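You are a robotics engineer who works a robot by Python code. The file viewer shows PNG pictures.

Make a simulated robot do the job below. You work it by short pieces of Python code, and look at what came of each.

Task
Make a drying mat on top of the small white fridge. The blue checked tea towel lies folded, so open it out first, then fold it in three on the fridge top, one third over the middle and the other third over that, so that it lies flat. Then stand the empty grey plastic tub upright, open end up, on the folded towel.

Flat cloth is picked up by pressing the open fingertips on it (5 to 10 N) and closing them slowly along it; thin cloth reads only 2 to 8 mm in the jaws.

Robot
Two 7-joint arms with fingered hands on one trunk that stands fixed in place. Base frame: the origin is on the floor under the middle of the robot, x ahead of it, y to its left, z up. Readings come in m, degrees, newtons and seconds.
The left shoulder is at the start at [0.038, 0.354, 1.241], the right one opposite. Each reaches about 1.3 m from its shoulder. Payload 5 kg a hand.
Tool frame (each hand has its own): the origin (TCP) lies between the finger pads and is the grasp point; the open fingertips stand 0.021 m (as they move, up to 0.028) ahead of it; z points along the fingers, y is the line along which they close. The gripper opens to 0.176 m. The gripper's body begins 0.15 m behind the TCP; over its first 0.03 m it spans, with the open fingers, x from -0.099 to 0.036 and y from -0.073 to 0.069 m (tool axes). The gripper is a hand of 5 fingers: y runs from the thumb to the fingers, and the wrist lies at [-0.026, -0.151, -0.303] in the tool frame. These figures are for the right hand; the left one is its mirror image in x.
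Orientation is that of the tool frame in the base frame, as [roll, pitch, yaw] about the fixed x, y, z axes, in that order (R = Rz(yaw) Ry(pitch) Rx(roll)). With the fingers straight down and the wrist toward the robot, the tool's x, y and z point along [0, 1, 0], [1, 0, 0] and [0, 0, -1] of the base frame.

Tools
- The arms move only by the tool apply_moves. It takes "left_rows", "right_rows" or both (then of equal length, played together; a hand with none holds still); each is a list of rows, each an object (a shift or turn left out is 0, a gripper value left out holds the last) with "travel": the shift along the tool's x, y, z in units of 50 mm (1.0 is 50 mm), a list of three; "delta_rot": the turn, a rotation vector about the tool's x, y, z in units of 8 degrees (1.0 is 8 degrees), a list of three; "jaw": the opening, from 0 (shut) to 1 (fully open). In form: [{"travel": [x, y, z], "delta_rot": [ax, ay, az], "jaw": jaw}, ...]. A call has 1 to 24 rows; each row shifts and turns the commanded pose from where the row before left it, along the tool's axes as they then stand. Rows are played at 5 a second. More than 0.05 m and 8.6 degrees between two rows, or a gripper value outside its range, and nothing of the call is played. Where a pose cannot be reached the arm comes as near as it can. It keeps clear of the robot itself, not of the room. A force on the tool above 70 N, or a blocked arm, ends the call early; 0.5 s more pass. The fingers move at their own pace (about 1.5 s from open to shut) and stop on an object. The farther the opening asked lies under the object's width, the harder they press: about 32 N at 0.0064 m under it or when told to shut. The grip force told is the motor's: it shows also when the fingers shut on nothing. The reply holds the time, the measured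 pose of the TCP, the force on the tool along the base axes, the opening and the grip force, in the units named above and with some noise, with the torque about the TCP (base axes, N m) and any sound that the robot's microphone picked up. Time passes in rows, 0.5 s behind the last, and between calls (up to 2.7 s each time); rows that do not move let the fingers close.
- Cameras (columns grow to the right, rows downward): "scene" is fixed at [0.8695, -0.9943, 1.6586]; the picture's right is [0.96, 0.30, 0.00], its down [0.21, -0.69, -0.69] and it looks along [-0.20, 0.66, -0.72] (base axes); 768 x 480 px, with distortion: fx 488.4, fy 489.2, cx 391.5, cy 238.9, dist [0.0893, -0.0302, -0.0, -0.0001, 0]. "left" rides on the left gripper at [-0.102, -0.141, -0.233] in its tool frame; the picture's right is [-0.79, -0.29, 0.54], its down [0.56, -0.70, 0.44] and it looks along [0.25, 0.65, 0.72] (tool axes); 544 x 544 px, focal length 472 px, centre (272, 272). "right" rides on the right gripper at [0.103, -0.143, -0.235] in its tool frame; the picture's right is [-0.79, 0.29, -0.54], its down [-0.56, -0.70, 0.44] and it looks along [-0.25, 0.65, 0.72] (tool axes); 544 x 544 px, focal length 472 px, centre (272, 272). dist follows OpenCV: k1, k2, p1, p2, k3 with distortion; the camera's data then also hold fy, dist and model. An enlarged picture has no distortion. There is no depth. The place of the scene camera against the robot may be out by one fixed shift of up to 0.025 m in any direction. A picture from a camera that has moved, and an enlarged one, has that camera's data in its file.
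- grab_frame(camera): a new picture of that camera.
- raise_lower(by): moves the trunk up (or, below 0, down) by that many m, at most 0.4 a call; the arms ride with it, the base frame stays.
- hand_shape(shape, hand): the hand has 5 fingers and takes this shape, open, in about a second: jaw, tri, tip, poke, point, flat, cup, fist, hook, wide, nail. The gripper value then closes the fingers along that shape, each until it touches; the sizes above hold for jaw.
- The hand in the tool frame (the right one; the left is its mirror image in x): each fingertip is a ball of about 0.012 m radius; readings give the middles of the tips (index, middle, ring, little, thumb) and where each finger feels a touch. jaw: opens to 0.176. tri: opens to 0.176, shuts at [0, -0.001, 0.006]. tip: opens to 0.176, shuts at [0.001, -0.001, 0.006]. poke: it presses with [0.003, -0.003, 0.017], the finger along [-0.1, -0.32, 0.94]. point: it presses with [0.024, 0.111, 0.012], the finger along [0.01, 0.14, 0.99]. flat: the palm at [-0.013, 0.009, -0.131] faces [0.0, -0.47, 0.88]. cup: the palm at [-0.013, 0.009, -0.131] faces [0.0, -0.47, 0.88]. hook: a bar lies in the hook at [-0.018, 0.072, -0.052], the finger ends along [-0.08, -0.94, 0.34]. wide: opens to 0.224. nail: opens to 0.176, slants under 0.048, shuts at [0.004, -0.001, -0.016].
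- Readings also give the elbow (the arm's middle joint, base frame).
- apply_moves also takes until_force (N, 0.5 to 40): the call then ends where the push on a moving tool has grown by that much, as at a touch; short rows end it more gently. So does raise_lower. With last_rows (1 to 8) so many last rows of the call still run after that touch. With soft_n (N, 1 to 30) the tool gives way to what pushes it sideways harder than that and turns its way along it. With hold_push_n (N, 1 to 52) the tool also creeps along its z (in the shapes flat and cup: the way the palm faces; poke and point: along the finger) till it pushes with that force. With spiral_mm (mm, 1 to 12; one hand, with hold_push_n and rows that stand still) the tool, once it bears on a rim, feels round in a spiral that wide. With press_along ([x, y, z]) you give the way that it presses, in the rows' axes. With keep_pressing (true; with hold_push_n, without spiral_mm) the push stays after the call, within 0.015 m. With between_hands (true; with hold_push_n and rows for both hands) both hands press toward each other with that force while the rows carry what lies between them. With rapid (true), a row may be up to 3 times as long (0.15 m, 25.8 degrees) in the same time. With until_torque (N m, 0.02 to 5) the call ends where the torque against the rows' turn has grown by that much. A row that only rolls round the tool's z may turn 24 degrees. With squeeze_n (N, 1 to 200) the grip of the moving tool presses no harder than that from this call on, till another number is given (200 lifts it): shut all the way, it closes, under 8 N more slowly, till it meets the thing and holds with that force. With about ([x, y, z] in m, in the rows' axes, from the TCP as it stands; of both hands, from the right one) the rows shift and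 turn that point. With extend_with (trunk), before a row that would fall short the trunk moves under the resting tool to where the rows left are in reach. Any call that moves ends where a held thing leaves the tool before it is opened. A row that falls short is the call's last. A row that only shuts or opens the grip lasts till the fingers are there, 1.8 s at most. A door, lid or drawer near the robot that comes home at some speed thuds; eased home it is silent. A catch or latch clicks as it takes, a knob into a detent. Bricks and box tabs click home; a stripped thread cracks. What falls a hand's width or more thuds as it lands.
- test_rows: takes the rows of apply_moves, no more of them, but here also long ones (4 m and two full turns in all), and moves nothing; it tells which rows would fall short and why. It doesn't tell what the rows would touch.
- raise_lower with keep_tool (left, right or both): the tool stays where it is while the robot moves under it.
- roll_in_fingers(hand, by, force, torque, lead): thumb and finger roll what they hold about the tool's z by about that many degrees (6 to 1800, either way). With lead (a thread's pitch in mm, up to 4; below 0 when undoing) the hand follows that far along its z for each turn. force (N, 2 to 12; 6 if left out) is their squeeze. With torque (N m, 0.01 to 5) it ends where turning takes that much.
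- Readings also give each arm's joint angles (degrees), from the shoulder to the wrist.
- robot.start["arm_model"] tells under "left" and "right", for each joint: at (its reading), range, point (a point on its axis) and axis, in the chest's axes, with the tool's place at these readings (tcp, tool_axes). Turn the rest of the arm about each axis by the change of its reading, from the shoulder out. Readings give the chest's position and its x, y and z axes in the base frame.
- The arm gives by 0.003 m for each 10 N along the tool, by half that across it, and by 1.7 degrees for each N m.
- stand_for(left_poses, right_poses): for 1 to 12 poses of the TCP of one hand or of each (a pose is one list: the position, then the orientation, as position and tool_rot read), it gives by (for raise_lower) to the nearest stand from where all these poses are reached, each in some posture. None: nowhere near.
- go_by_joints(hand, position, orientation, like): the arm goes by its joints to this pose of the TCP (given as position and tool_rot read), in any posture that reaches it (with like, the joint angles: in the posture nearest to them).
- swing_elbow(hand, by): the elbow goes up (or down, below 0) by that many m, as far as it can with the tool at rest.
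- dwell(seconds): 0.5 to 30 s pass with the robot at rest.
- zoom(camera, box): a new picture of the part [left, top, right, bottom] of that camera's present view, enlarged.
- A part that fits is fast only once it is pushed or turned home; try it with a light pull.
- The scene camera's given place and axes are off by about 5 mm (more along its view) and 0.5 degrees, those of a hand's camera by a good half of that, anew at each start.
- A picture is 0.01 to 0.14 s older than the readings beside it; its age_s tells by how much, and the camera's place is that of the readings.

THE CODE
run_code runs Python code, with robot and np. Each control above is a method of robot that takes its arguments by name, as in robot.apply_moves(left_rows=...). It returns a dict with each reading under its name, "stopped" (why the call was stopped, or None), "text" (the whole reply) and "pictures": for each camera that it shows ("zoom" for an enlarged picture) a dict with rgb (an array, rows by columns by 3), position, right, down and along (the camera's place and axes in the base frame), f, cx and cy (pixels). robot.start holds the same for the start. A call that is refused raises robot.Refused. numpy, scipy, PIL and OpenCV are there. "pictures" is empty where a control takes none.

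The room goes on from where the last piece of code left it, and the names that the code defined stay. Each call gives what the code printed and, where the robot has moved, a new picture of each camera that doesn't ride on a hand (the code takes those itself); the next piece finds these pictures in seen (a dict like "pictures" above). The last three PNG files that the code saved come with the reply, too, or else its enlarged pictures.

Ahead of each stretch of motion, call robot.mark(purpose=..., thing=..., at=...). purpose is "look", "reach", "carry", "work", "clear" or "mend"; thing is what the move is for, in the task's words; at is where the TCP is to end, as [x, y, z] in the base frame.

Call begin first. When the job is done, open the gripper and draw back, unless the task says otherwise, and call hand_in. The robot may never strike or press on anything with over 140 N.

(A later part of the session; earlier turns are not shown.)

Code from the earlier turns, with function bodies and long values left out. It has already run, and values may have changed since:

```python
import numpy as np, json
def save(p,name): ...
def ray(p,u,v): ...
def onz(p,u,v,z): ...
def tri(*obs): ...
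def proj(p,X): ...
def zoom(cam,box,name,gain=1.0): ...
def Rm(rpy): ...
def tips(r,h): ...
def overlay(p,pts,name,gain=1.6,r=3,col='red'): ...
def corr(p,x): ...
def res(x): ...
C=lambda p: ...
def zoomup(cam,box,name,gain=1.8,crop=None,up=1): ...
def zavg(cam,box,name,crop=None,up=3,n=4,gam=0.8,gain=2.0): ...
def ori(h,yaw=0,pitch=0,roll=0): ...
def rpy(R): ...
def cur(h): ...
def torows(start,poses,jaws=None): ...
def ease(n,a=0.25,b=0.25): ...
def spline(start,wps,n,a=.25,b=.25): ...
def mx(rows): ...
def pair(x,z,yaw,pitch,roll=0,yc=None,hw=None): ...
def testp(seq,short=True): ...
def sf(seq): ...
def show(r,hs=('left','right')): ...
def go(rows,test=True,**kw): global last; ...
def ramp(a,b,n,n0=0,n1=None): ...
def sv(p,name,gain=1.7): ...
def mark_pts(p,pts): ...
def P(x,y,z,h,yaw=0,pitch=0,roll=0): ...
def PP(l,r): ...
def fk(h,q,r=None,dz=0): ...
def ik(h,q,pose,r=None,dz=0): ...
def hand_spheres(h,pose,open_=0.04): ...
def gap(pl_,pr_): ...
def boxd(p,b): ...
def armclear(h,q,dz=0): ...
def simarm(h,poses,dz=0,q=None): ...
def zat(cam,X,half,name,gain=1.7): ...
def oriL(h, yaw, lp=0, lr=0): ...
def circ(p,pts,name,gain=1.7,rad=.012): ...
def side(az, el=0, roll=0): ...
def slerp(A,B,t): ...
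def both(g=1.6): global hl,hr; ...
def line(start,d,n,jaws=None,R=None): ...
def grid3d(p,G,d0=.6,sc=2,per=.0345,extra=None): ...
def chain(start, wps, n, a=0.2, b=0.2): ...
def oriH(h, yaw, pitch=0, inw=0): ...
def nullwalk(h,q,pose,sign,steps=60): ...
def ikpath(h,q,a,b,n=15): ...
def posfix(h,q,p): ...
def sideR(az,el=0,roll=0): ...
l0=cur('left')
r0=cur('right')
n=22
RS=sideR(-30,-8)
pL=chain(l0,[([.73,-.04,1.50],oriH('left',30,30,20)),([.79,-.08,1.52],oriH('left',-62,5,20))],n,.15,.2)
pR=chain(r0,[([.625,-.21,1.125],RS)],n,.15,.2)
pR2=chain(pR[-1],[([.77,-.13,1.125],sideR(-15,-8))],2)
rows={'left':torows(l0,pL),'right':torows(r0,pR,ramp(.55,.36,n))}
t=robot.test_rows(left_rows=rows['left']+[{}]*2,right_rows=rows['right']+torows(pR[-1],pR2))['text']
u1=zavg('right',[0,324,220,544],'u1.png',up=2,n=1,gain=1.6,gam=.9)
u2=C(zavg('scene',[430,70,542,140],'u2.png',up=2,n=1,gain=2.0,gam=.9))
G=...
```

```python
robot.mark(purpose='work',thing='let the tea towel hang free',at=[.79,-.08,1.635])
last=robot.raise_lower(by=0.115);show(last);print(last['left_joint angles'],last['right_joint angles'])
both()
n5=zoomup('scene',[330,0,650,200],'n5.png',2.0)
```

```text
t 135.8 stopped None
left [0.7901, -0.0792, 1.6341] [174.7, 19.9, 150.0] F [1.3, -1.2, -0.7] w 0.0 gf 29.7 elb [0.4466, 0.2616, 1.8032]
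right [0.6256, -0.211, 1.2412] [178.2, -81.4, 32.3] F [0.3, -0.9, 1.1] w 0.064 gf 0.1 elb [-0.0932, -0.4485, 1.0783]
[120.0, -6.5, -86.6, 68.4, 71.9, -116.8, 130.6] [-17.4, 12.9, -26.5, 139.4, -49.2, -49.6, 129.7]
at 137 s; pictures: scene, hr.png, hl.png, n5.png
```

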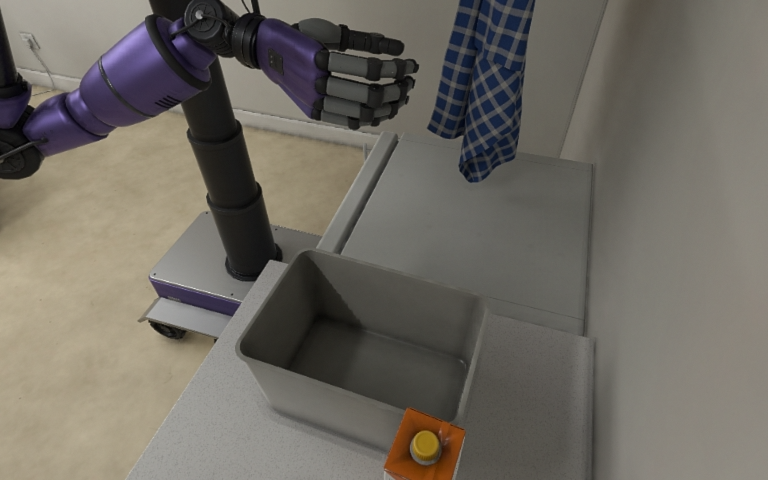

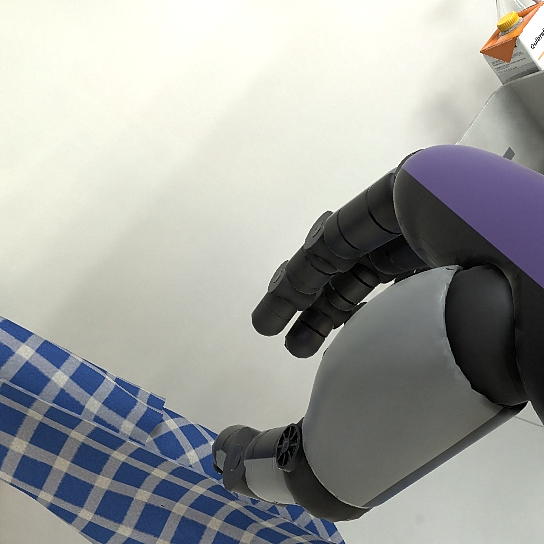

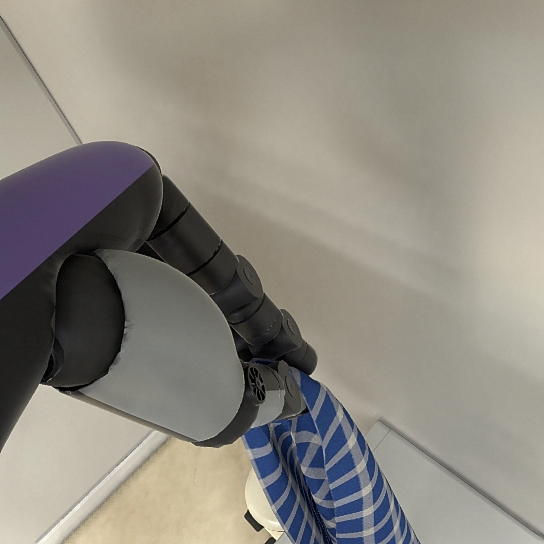

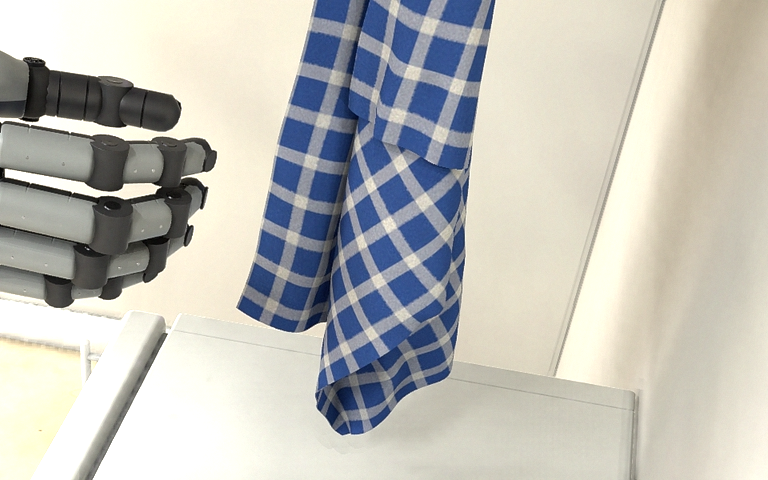

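```python
u1=zavg('right',[0,324,220,544],'u1.png',up=2,n=1,gain=1.6,gam=.9)
u2=C(zavg('scene',[430,10,558,90],'u2.png',up=2,n=1,gain=2.0,gam=.9))
u3=zavg('left',[230,384,390,544],'u3.png',up=1,n=1,gain=1.6,gam=.9)
```

```text
at 138 s; pictures: u1.png, u2.png, u3.png
```

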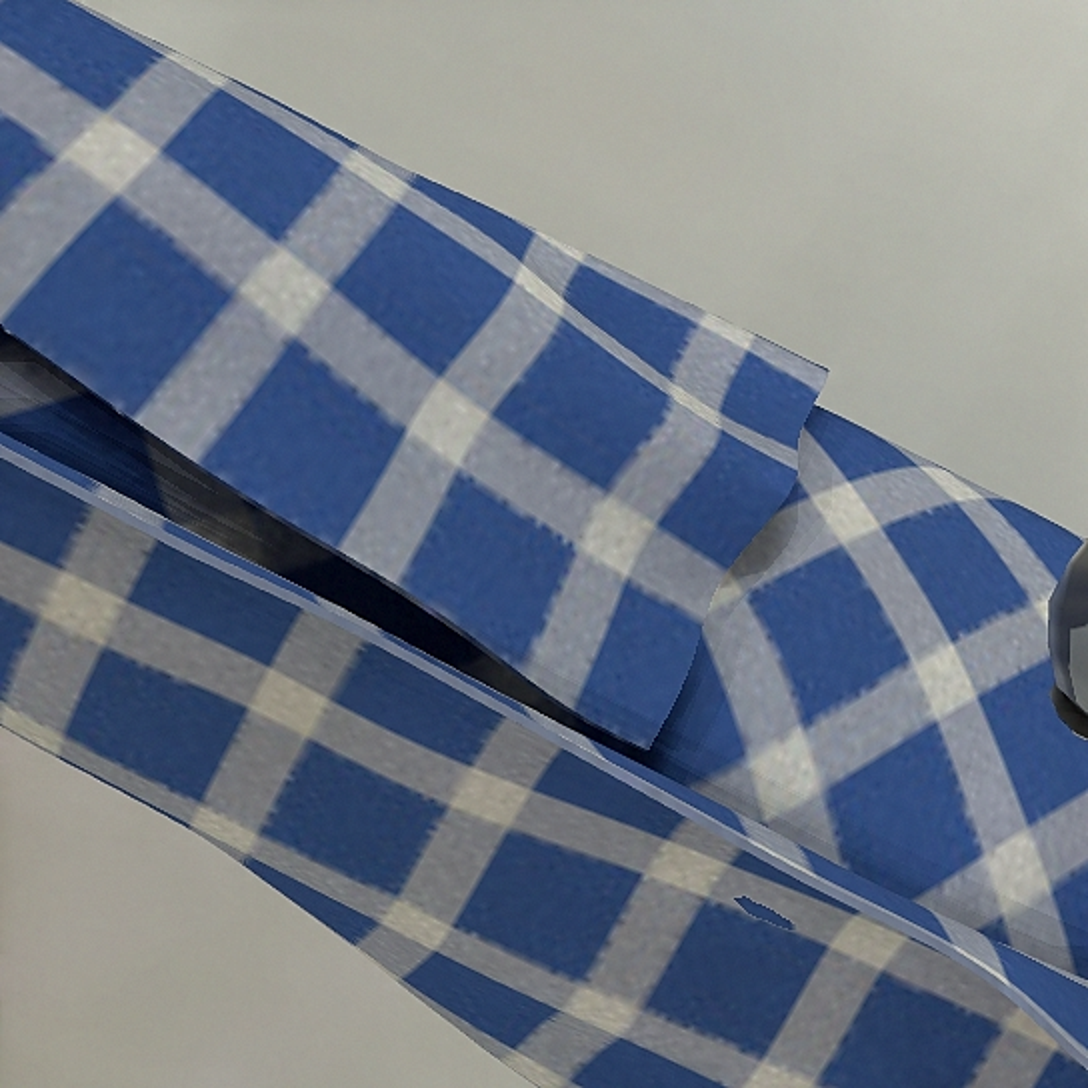

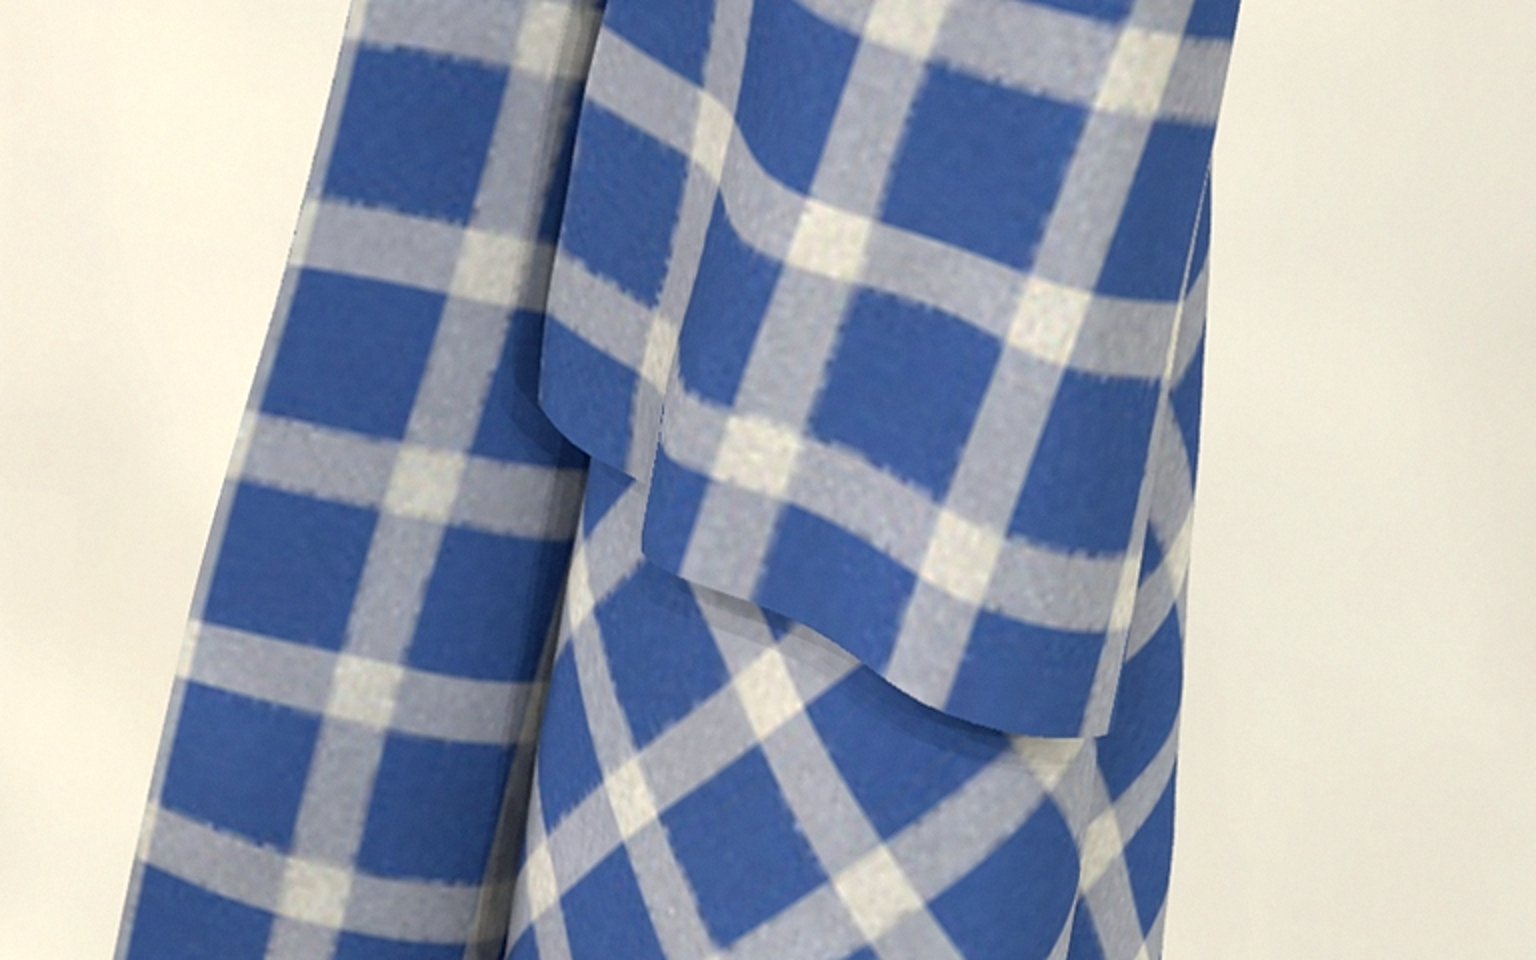

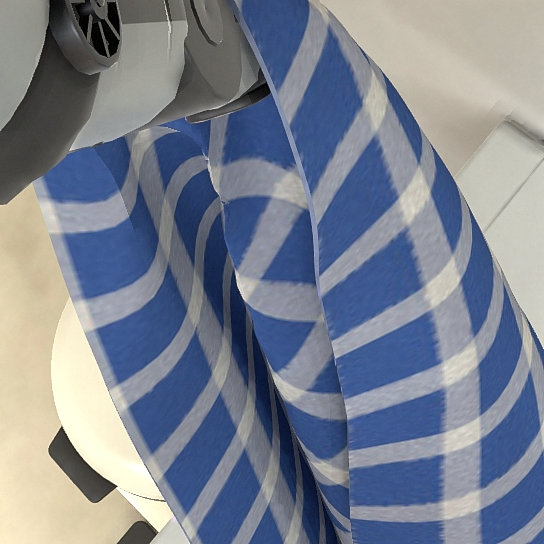

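```python
for nm,a,b in [('corner',(650,750),(540,400)),('c1',(617,540),(658,350)),('c1up',(450,425),(710,130)),('c2',(698,410),(760,455)),('body',(850,513),(625,795)),('body',(945,680),(540,880)),('body',(735,595),(580,590)),
   ('A1',(488,800),(422,485)),('A1',(295,700),(490,268)),('A1',(695,865),(365,690)),('Aedge',(530,722),(240,440)),('Aedge',(335,612),(305,232)),('Aedge',(715,825),(195,648))]:
    print(nm,tri((u1,a[0]/2,a[1]/2),(u2,b[0]/2,b[1]/2)))
G={(0,0):(80,610),(1,0):(295,700),(2,0):(488,800),(3,0):(695,865),(4,0):(865,945),(0,1):(30,720),(1,1):(225,830),(2,1):(418,922),(3,1):(600,1010),(0,-1):(125,503),(1,-1):(335,612),(2,-1):(530,722)}
for k,v in grid3d(u1,G,.36).items(): print(k,v,np.round(proj(u2,v)*2))
print(u1['position'])
```

```text
corner (array([ 0.7361, -0.0915,  1.2293]), [0.0026, 0.0026])
c1 (array([ 0.7557, -0.1109,  1.2479]), [0.0027, 0.0027])
c1up (array([ 0.7594, -0.1117,  1.281 ]), [0.0031, 0.0031])
c2 (array([ 0.7751, -0.1315,  1.2435]), [0.0026, 0.0026])
body (array([ 0.7658, -0.1368,  1.2023]), [0.0086, 0.0086])
body (array([ 0.7524, -0.1236,  1.177 ]), [0.0068, 0.0068])
body (array([ 0.7513, -0.117 ,  1.2201]), [0.0048, 0.0048])
A1 (array([ 0.7231, -0.086 ,  1.2322]), [0.0171, 0.0171])
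A1 (array([ 0.7283, -0.0829,  1.2646]), [0.0156, 0.0156])
A1 (array([ 0.7195, -0.0932,  1.2004]), [0.0171, 0.0171])
Aedge (array([ 0.6971, -0.1052,  1.244 ]), [0.0164, 0.0164])
Aedge (array([ 0.7028, -0.1028,  1.275 ]), [0.0151, 0.0151])
Aedge (array([ 0.6944, -0.1071,  1.2118]), [0.0181, 0.0181])
[np.float64(9.7), np.float64(24.0), np.float64(24.0), np.float64(56.0), np.float64(110.6), np.float64(150.2), np.float64(185.8), np.float64(185.8)]
(0, 0) [ 0.7727 -0.0592  1.3034] [ 870. -131.]
(1, 0) [ 0.7654 -0.065   1.2692] [784. 110.]
(2, 0) [ 0.7563 -0.0686  1.2363] [693. 325.]
(3, 0) [ 0.7505 -0.0768  1.2026] [621. 549.]
(4, 0) [ 0.7482 -0.0794  1.1695] [581. 748.]
(0, 1) [ 0.7936 -0.0344  1.2948] [1025. -119.]
(1, 1) [ 0.7835 -0.037   1.2604] [920. 109.]
(2, 1) [ 0.7745 -0.0414  1.2269] [828. 324.]
(3, 1) [ 0.7663 -0.0453  1.1943] [745. 524.]
(0, -1) [ 0.7493 -0.0825  1.3122] [ 695. -151.]
(1, -1) [ 0.7403 -0.0862  1.2793] [604.  80.]
(2, -1) [ 0.7311 -0.0889  1.2474] [517. 291.]
[ 0.3661 -0.1944  1.3764]
at 138 s; pictures: none, as the robot has not moved
```

```python
for b in [(345,20),(305,232),(240,440),(195,648),(155,830)]:
    best=sorted([(tri((u1,a[0]/2,a[1]/2),(u2,b[0]/2,b[1]/2))[1][0],a) for a in[(125,495),(335,600),(530,712),(700,805),(790,850),(965,945)]])[0]
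    print(b,best,tri((u1,best[1][0]/2,best[1][1]/2),(u2,b[0]/2,b[1]/2))[0])
for b in [(545,35),(490,268),(422,485),(365,690),(315,890)]:
    best=sorted([(tri((u1,a[0]/2,a[1]/2),(u2,b[0]/2,b[1]/2))[1][0],a) for a in[(125,495),(335,600),(530,712),(700,805),(80,610),(295,700),(488,800),(695,865),(865,945)]])[0]
    print('s1',b,best,tri((u1,best[1][0]/2,best[1][1]/2),(u2,b[0]/2,b[1]/2))[0])
```

```text
(345, 20) (0.0006, (335, 600)) [ 0.7027 -0.0986  1.2895]
(305, 232) (0.0011, (530, 712)) [ 0.6996 -0.0995  1.2583]
(240, 440) (0.0027, (790, 850)) [ 0.6911 -0.1016  1.2215]
(195, 648) (0.0007, (965, 945)) [ 0.6874 -0.1039  1.1897]
(155, 830) (0.013, (965, 945)) [ 0.6898 -0.1088  1.1748]
s1 (545, 35) (0.0011, (295, 700)) [ 0.7292 -0.0764  1.2799]
s1 (490, 268) (0.0007, (488, 800)) [ 0.7253 -0.0789  1.2468]
s1 (422, 485) (0.0014, (695, 865)) [ 0.7195 -0.0868  1.2153]
s1 (365, 690) (0.0034, (865, 945)) [ 0.715  -0.0907  1.1841]
s1 (315, 890) (0.019, (865, 945)) [ 0.7166 -0.0968  1.1683]
at 138 s; pictures: none, as the robot has not moved
```

```python
l0=cur('left');n=8
pL=chain(l0,[(l0[0],oriH('left',-62,0,48))],n,.3,.4)
rows={'left':torows(l0,pL)};print(mx(rows['left']))
robot.mark(purpose='work',thing='swing the tea towel short edge outward',at=[float(v) for v in l0[0]])
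r=go(rows);show(r);print(r['left_joint angles'])
both()
n5=C(zoomup('scene',[330,0,650,200],'n5.png',2.0))
```

```text
(np.float64(0.0), np.float64(0.68))
t 140.7 stopped None
left [0.79, -0.0806, 1.6349] [-179.7, 48.1, 152.2] F [0.5, 0.0, -0.9] w 0.0 gf 30.6 elb [0.4292, 0.3604, 1.8431]
right [0.6252, -0.2102, 1.241] [-179.7, -81.5, 29.6] F [-0.1, 0.8, -0.7] w 0.064 gf 0.0 elb [-0.0969, -0.4458, 1.0774]
[125.3, 4.9, -95.4, 95.7, 68.2, -99.9, 164.0]
at 142 s; pictures: scene, hr.png, hl.png, n5.png
```

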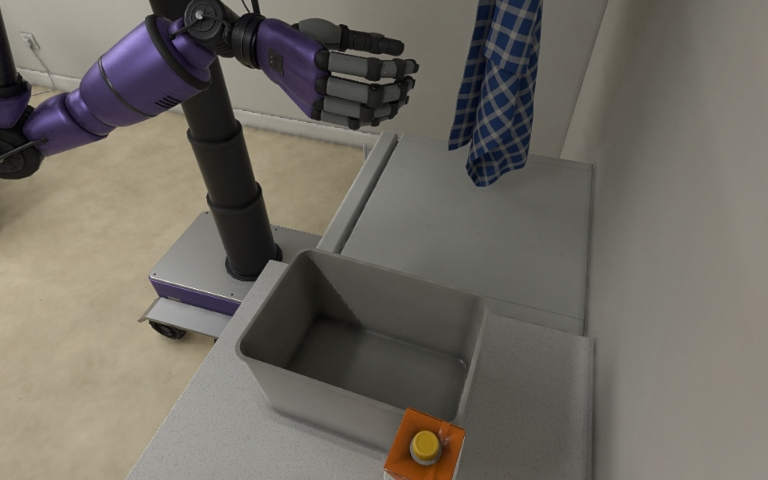

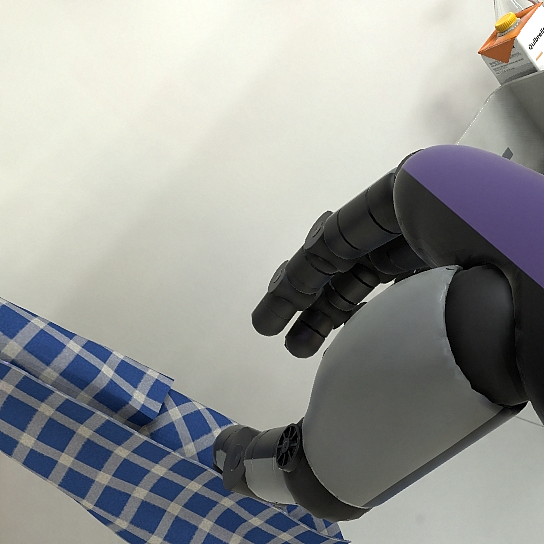

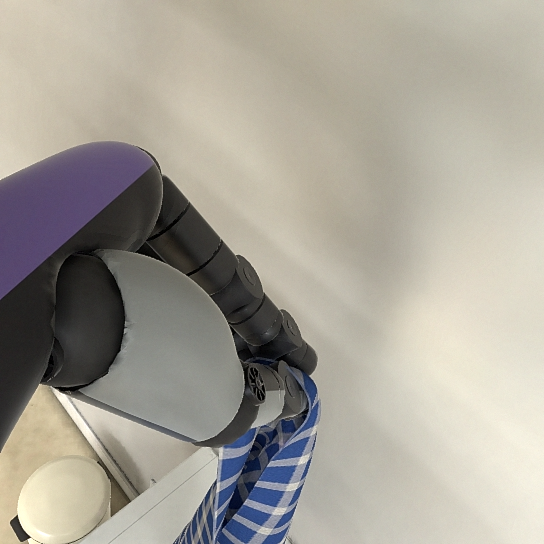

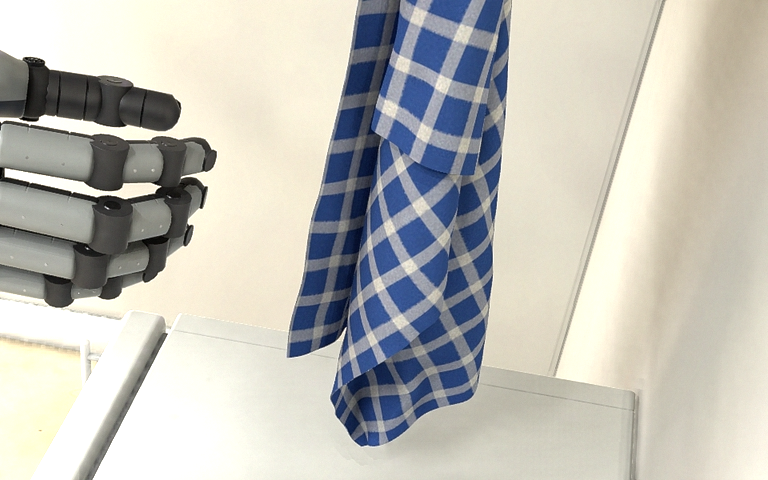

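```python
u1=zavg('right',[10,304,230,524],'u1.png',up=2,n=1,gain=1.6,gam=.9)
u2=C(zavg('scene',[440,10,568,90],'u2.png',up=2,n=1,gain=2.0,gam=.9))
```

```text
at 142 s; pictures: u1.png, u2.png
```

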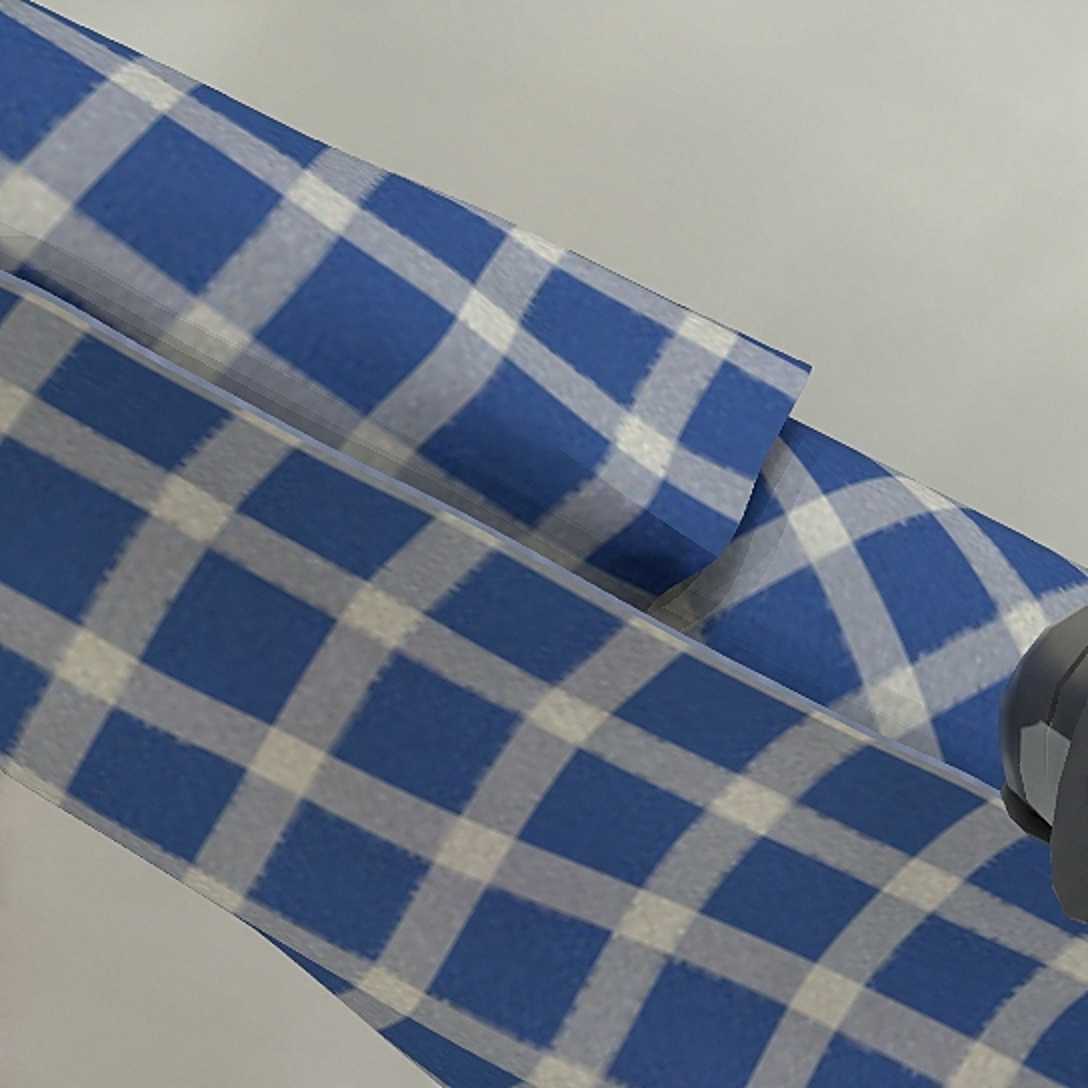

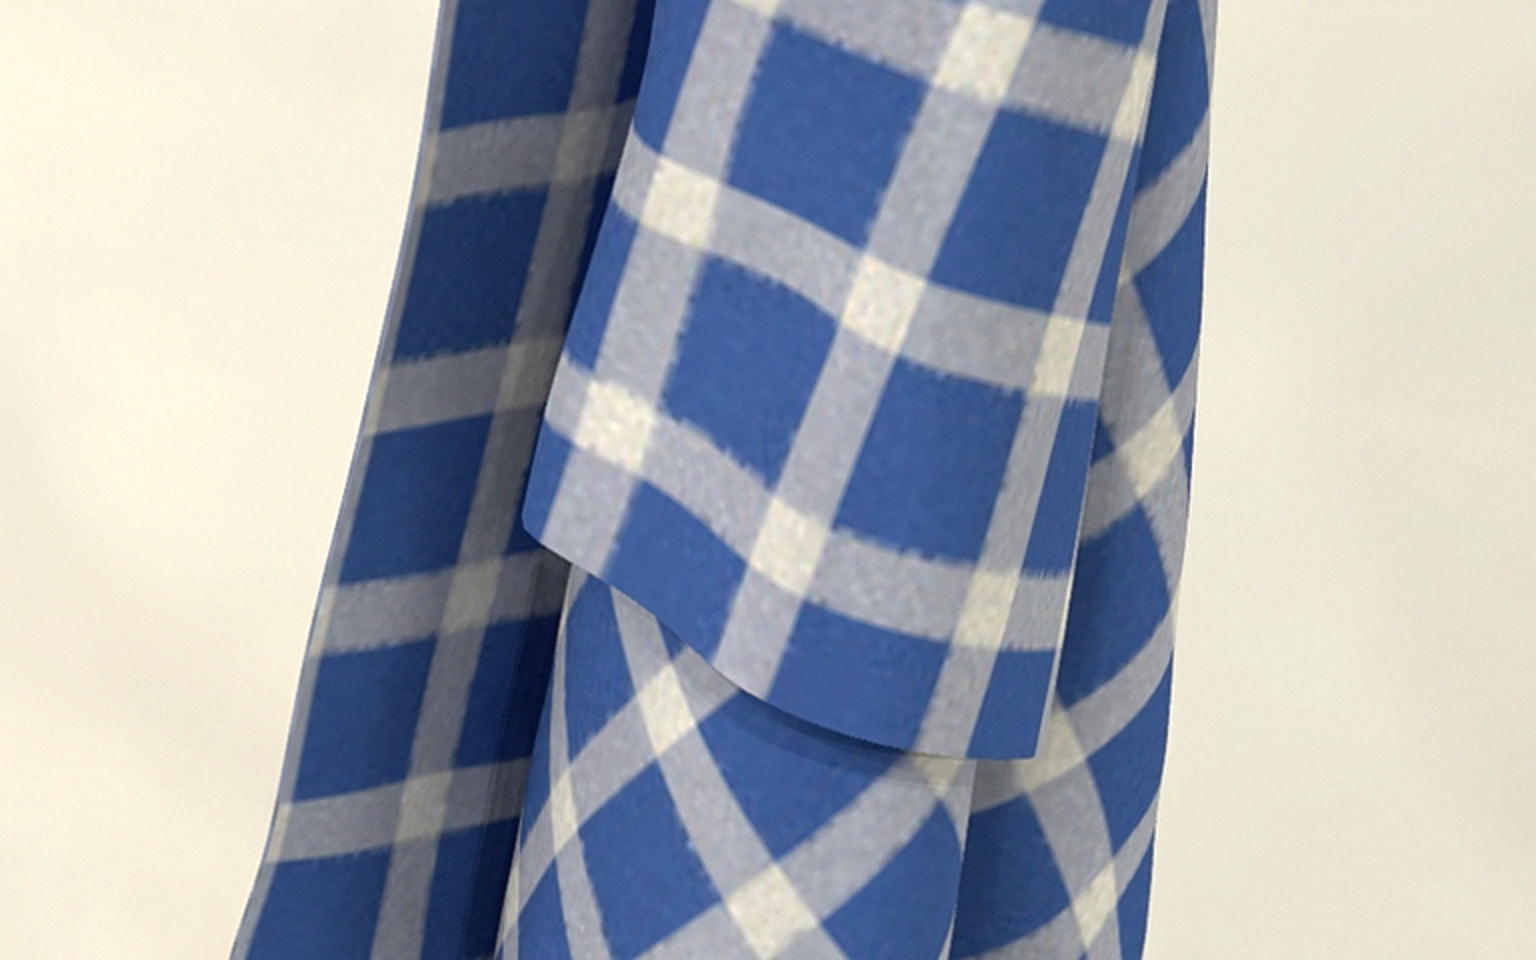

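```python
l0=cur('left');r0=cur('right');n=10
RS=sideR(0,-5);th=np.array([0,-.049,.005])
def tcp_for_thumb(p,R,th=th): return np.array(p,float)-R@th
pL=chain(l0,[(l0[0],oriH('left',-62,5,19))],n,.3,.4)
pR=chain(r0,[(tcp_for_thumb([.672,-.135,1.265],RS),RS)],n,.3,.4)
pR2=chain(pR[-1],[(tcp_for_thumb([.72,-.06,1.265],RS),RS),(tcp_for_thumb([.78,-.08,1.265],RS),RS)],3)
print(min(gap(a,b) for a,b in zip(pL,pR)),gap(pL[-1],pR2[-1]));simarm('right',pR+pR2)
rows={'left':torows(l0,pL),'right':torows(r0,pR,ramp(.36,.42,n,0,3))};print(mx(rows['left']),mx(rows['right']))
t=robot.test_rows(left_rows=rows['left']+[{}]*3,right_rows=rows['right']+torows(pR[-1],pR2))['text'];print(t)
if t.startswith('every'):
    robot.mark(purpose='reach',thing='second corner of the tea towel',at=[.76,-.11,1.265])
    r=go(rows,test=False);show(r);print(r['left_joint angles'],r['right_joint angles']);print(tips(last,'right'))
    u1=zavg('right',[0,244,300,544],'u1.png',up=2,n=1,gain=1.6,gam=.9)
    u2=C(zavg('scene',[400,10,560,110],'u2.png',up=2,n=1,gain=2.0,gam=.9))
```

```text
0.34303074228855873 0.26575126138386934
right q [  3. -21. -29. 103. -91. -66. 147.] err 0.0 elbow [ 0.08   -0.1598  1.0993] {'tub': 0.231, 'counter': 0.29, 'wall': 0.255, 'carton': 0.483}
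(np.float64(0.0), np.float64(0.57)) (np.float64(0.17), np.float64(0.58))
every row is in reach
left fingertips at the last pose, as now bent (base frame): [[0.803, -0.081, 1.632], [0.779, -0.066, 1.622], [0.753, -0.053, 1.619], [0.727, -0.036, 1.631], [0.783, -0.09, 1.626]]
right fingertips at the last pose, as now bent (base frame): [[0.783, -0.173, 1.276], [0.781, -0.173, 1.247], [0.773, -0.174, 1.218], [0.748, -0.177, 1.194], [0.78, -0.083, 1.266]]
t 145.1 stopped None
left [0.792, -0.0802, 1.6344] [174.5, 18.7, 150.1] F [-0.7, -0.1, -0.5] w 0.0 gf 30.1 elb [0.418, 0.2552, 1.845]
right [0.6668, -0.1854, 1.2666] [-178.6, -85.2, -1.6] F [0.4, -0.2, 0.7] w 0.0724 gf 0.1 elb [0.0702, -0.3346, 1.0568]
[126.3, -7.5, -95.9, 66.6, 82.3, -110.7, 130.9] [2.7, 1.0, -46.3, 120.7, -81.6, -87.6, 145.6]
[[ 0.6738 -0.2345  1.2758]
 [ 0.6726 -0.2352  1.2468]
 [ 0.6636 -0.2349  1.2191]
 [ 0.6395 -0.2384  1.1942]
 [ 0.6717 -0.135   1.2667]]
at 146 s; pictures: scene, u1.png, u2.png
```

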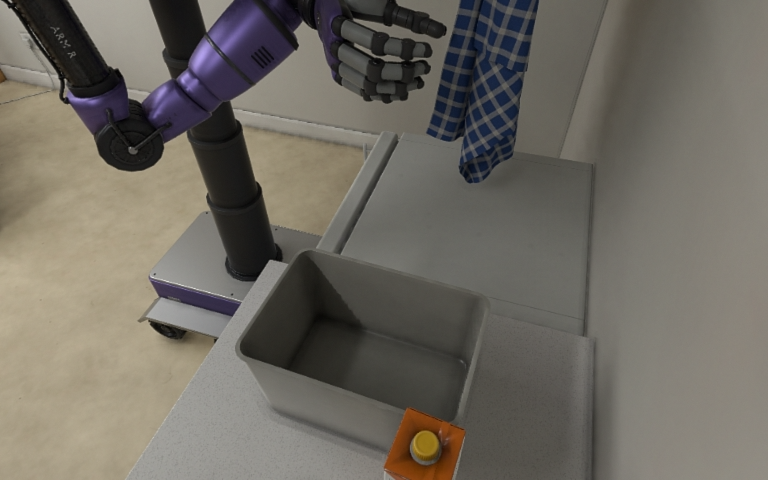

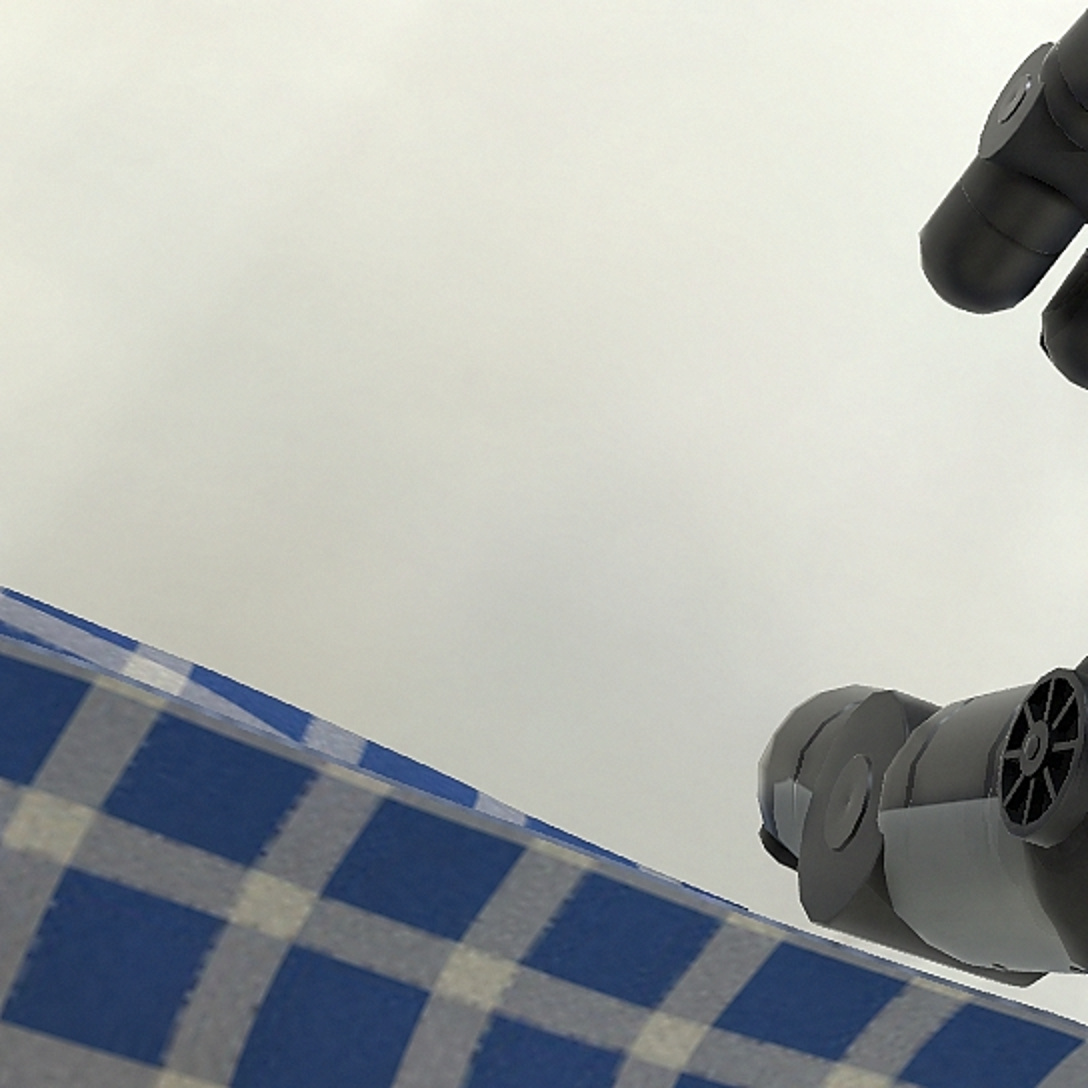

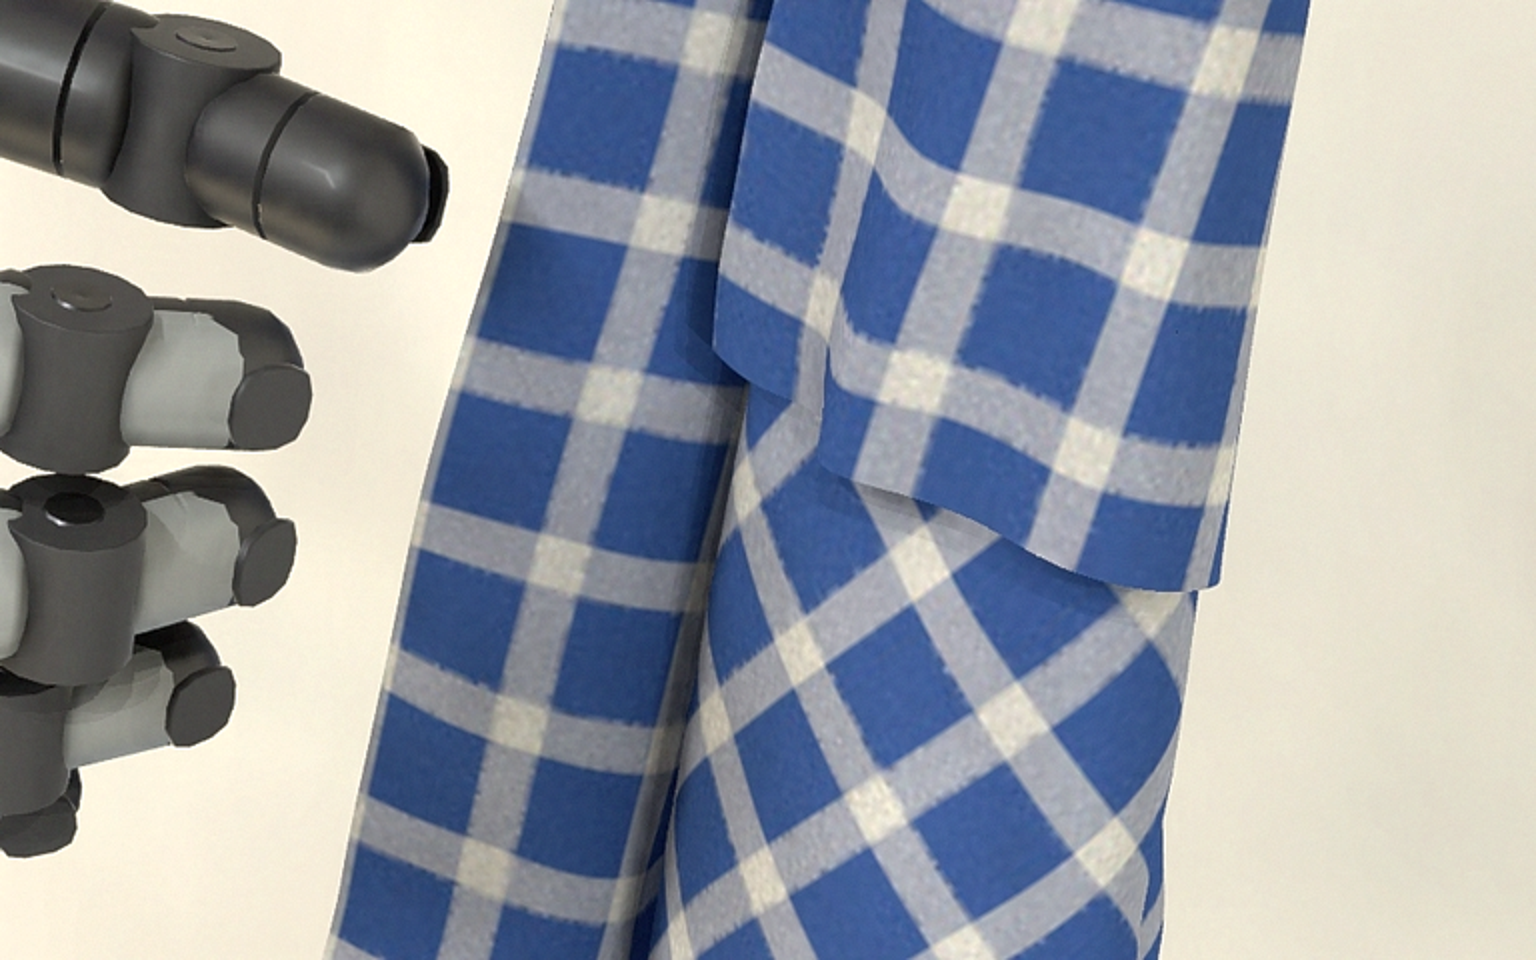

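```python
r0=cur('right')
pR=chain(r0,[(tcp_for_thumb([.712,-.132,1.265],RS),RS),(tcp_for_thumb([.719,-.105,1.265],RS),RS),(tcp_for_thumb([.719,-.062,1.265],RS),RS)],9,.2,.3)
r=go({'right':torows(r0,pR)});show(r,['right']);print(tips(last,'right'))
u1=zavg('right',[0,244,300,544],'u1.png',up=2,n=1,gain=1.6,gam=.9)
u2=C(zavg('scene',[420,0,564,90],'u2.png',up=2,n=1,gain=2.0,gam=.9))
```

```text
t 149.6 stopped None
right [0.7143, -0.1087, 1.2654] [-178.3, -85.1, -1.6] F [-0.8, 0.1, 0.4] w 0.0724 gf 0.0 elb [0.1644, -0.3145, 1.0792]
[[ 0.7216 -0.1578  1.2746]
 [ 0.7203 -0.1584  1.2456]
 [ 0.7113 -0.1582  1.2179]
 [ 0.6871 -0.1618  1.193 ]
 [ 0.7189 -0.0583  1.2655]]
at 151 s; pictures: scene, u1.png, u2.png
```

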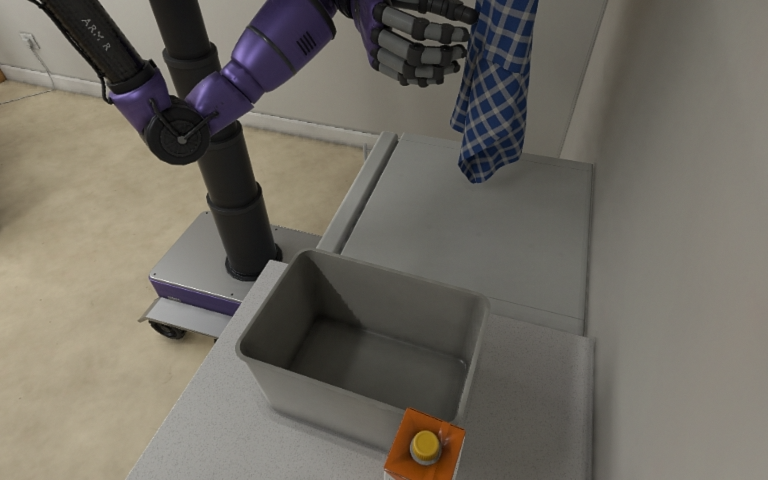

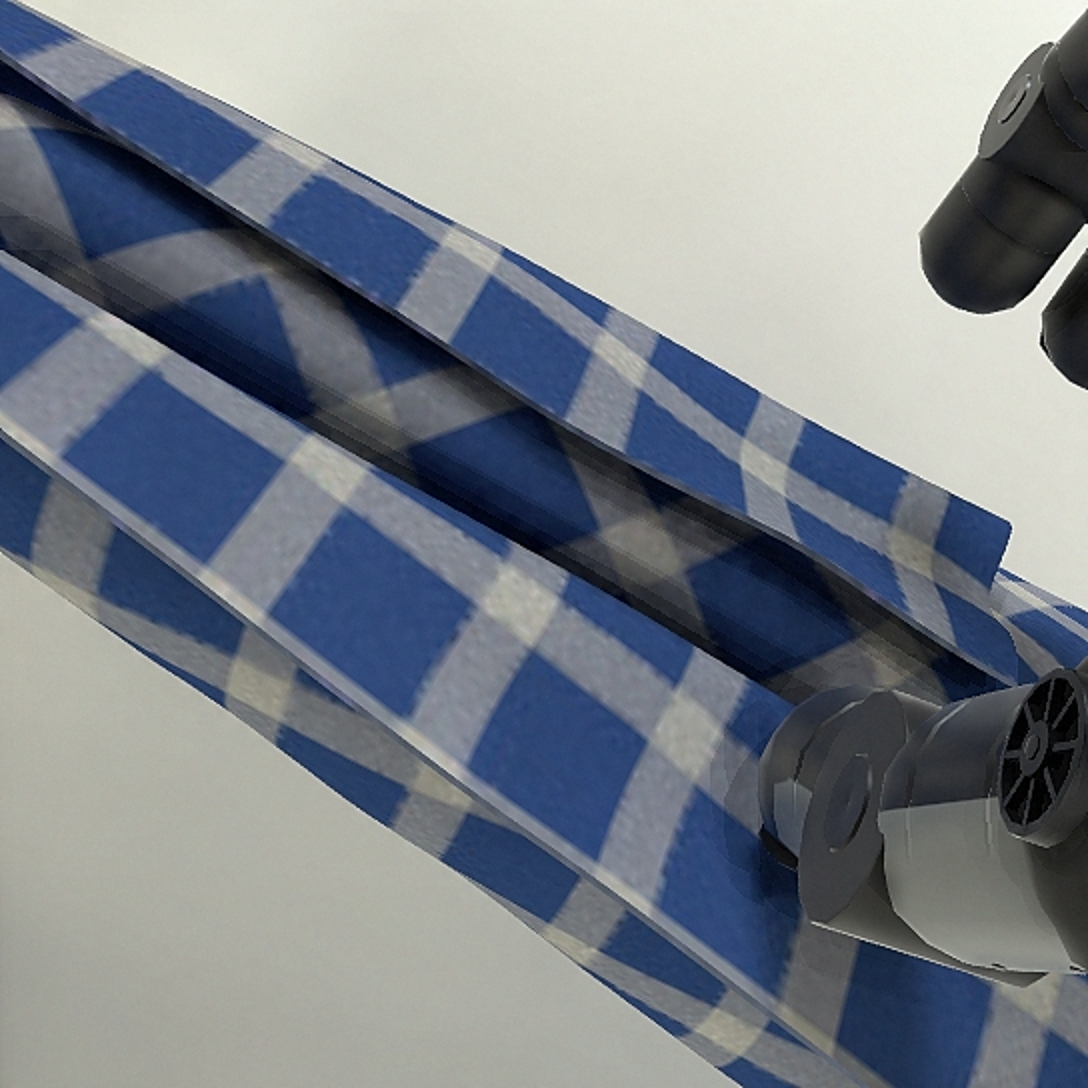

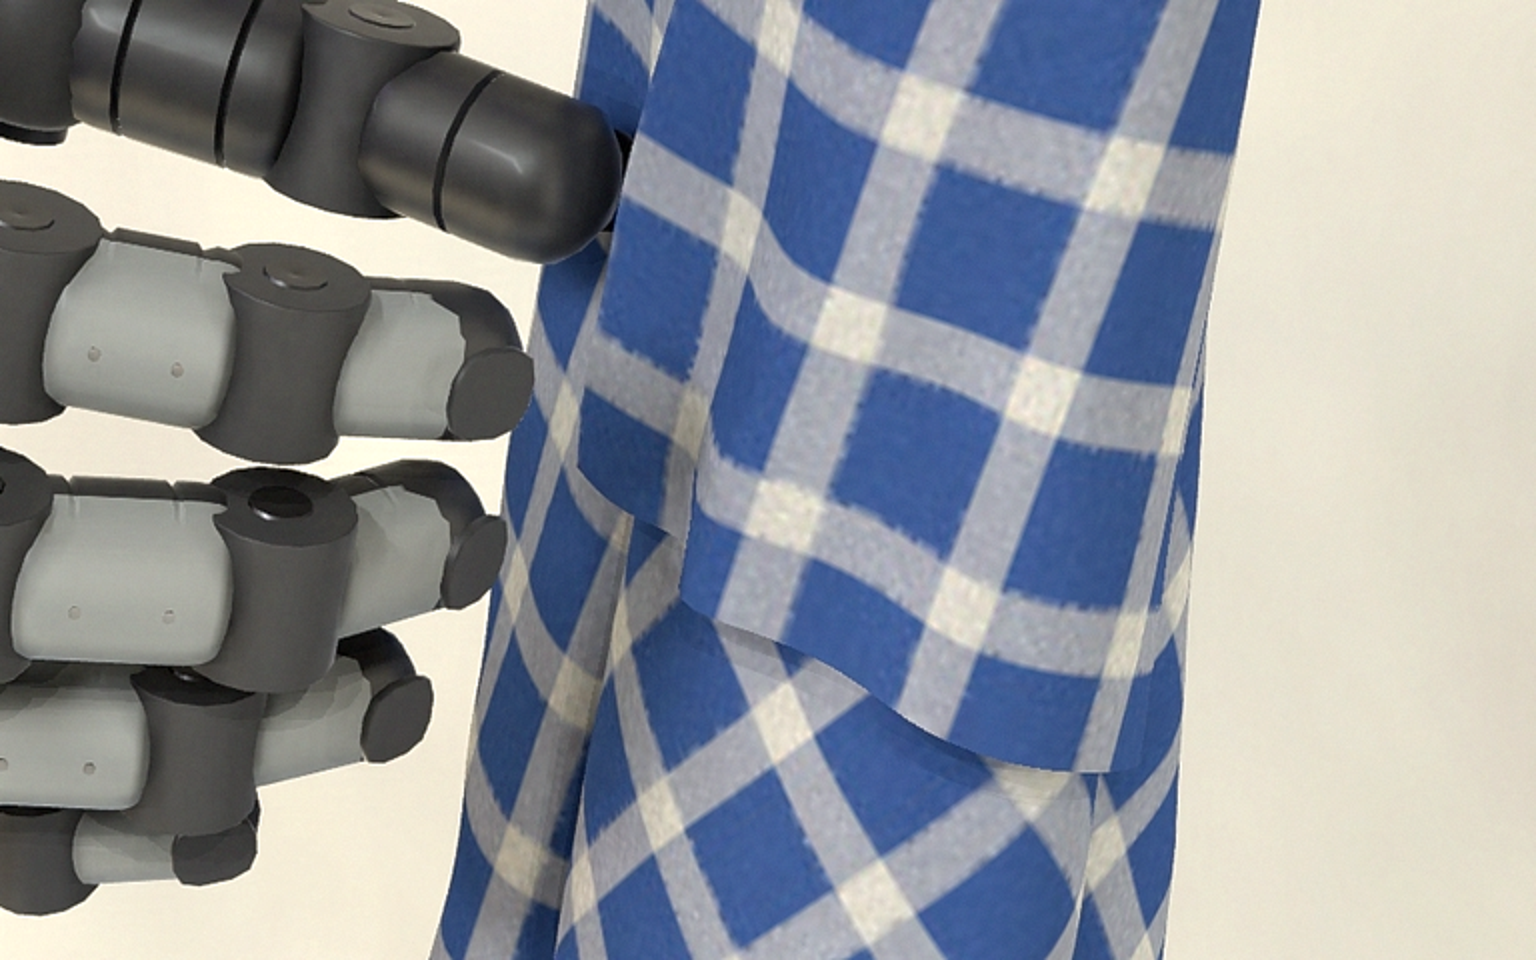

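```python
for nm,a,b in [('corner',(1015,685),(578,468)),('e0',(930,635),(590,360)),('e1',(790,535),(630,165)),('c1r0',(910,548),(690,420)),('c1r1',(765,465),(740,222)),('c1r2',(620,355),(775,25))]:
    print(nm,tri((u1,a[0]/2,a[1]/2),(u2,b[0]/2,b[1]/2)))
for uv in[(645,548),(365,410),(880,660),(700,660),(500,535)]:
    o,d=ray(u1,uv[0]/2,uv[1]/2);print(uv,[np.round(o+d*(x-o[0])/d[0],3).tolist() for x in(.74,.76,.78)])
print(u1['position'],proj(u1,tips(last,'right')[4])*2,proj(u2,tips(last,'right')[4])*2)
```

```text
corner (array([ 0.7347, -0.0909,  1.2293]), [0.0009, 0.0009])
e0 (array([ 0.7348, -0.0902,  1.2484]), [0.0006, 0.0006])
e1 (array([ 0.7371, -0.0915,  1.2807]), [0.0025, 0.0025])
c1r0 (array([ 0.755 , -0.1119,  1.2486]), [0.002, 0.002])
c1r1 (array([ 0.7588, -0.1112,  1.2814]), [0.0026, 0.0026])
c1r2 (array([ 0.7612, -0.115 ,  1.3144]), [0.0023, 0.0023])
(645, 548) [[0.74, -0.079, 1.299], [0.76, -0.088, 1.293], [0.78, -0.097, 1.286]]
(365, 410) [[0.74, -0.074, 1.349], [0.76, -0.082, 1.346], [0.78, -0.091, 1.343]]
(880, 660) [[0.74, -0.084, 1.253], [0.76, -0.094, 1.242], [0.78, -0.103, 1.231]]
(700, 660) [[0.74, -0.068, 1.283], [0.76, -0.076, 1.275], [0.78, -0.084, 1.266]]
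(500, 535) [[0.74, -0.068, 1.321], [0.76, -0.076, 1.316], [0.78, -0.084, 1.311]]
[0.489  0.0325 1.3871] [835.8929 753.7498] [542.1517 178.5346]
at 151 s; pictures: none, as the robot has not moved
```

```python
r0=cur('right');th=np.array(last['right_fingertips'][4]);RS=r0[1]
pR=chain(r0,[(tcp_for_thumb([.736,-.074,1.268],RS,th),RS),(tcp_for_thumb([.752,-.092,1.268],RS,th),RS),(tcp_for_thumb([.764,-.112,1.268],RS,th),RS)],7,.2,.3)
r=go({'right':torows(r0,pR)});show(r,['right']);print(tips(last,'right'))
u1=zavg('right',[60,274,330,544],'u1.png',up=2,n=1,gain=1.7,gam=.85)
u2=C(zavg('scene',[420,0,564,90],'u2.png',up=1,n=1,gain=2.0,gam=.9))
```

```text
t 153.4 stopped None
right [0.7595, -0.1631, 1.2679] [-179.6, -85.2, -0.1] F [-0.9, 0.3, -0.8] w 0.0724 gf 0.1 elb [0.1798, -0.3504, 1.0815]
[[ 0.767  -0.2122  1.2772]
 [ 0.7657 -0.2129  1.2482]
 [ 0.7568 -0.2127  1.2205]
 [ 0.7326 -0.2164  1.1956]
 [ 0.764  -0.1127  1.2679]]
at 155 s; pictures: scene, u1.png, u2.png
```

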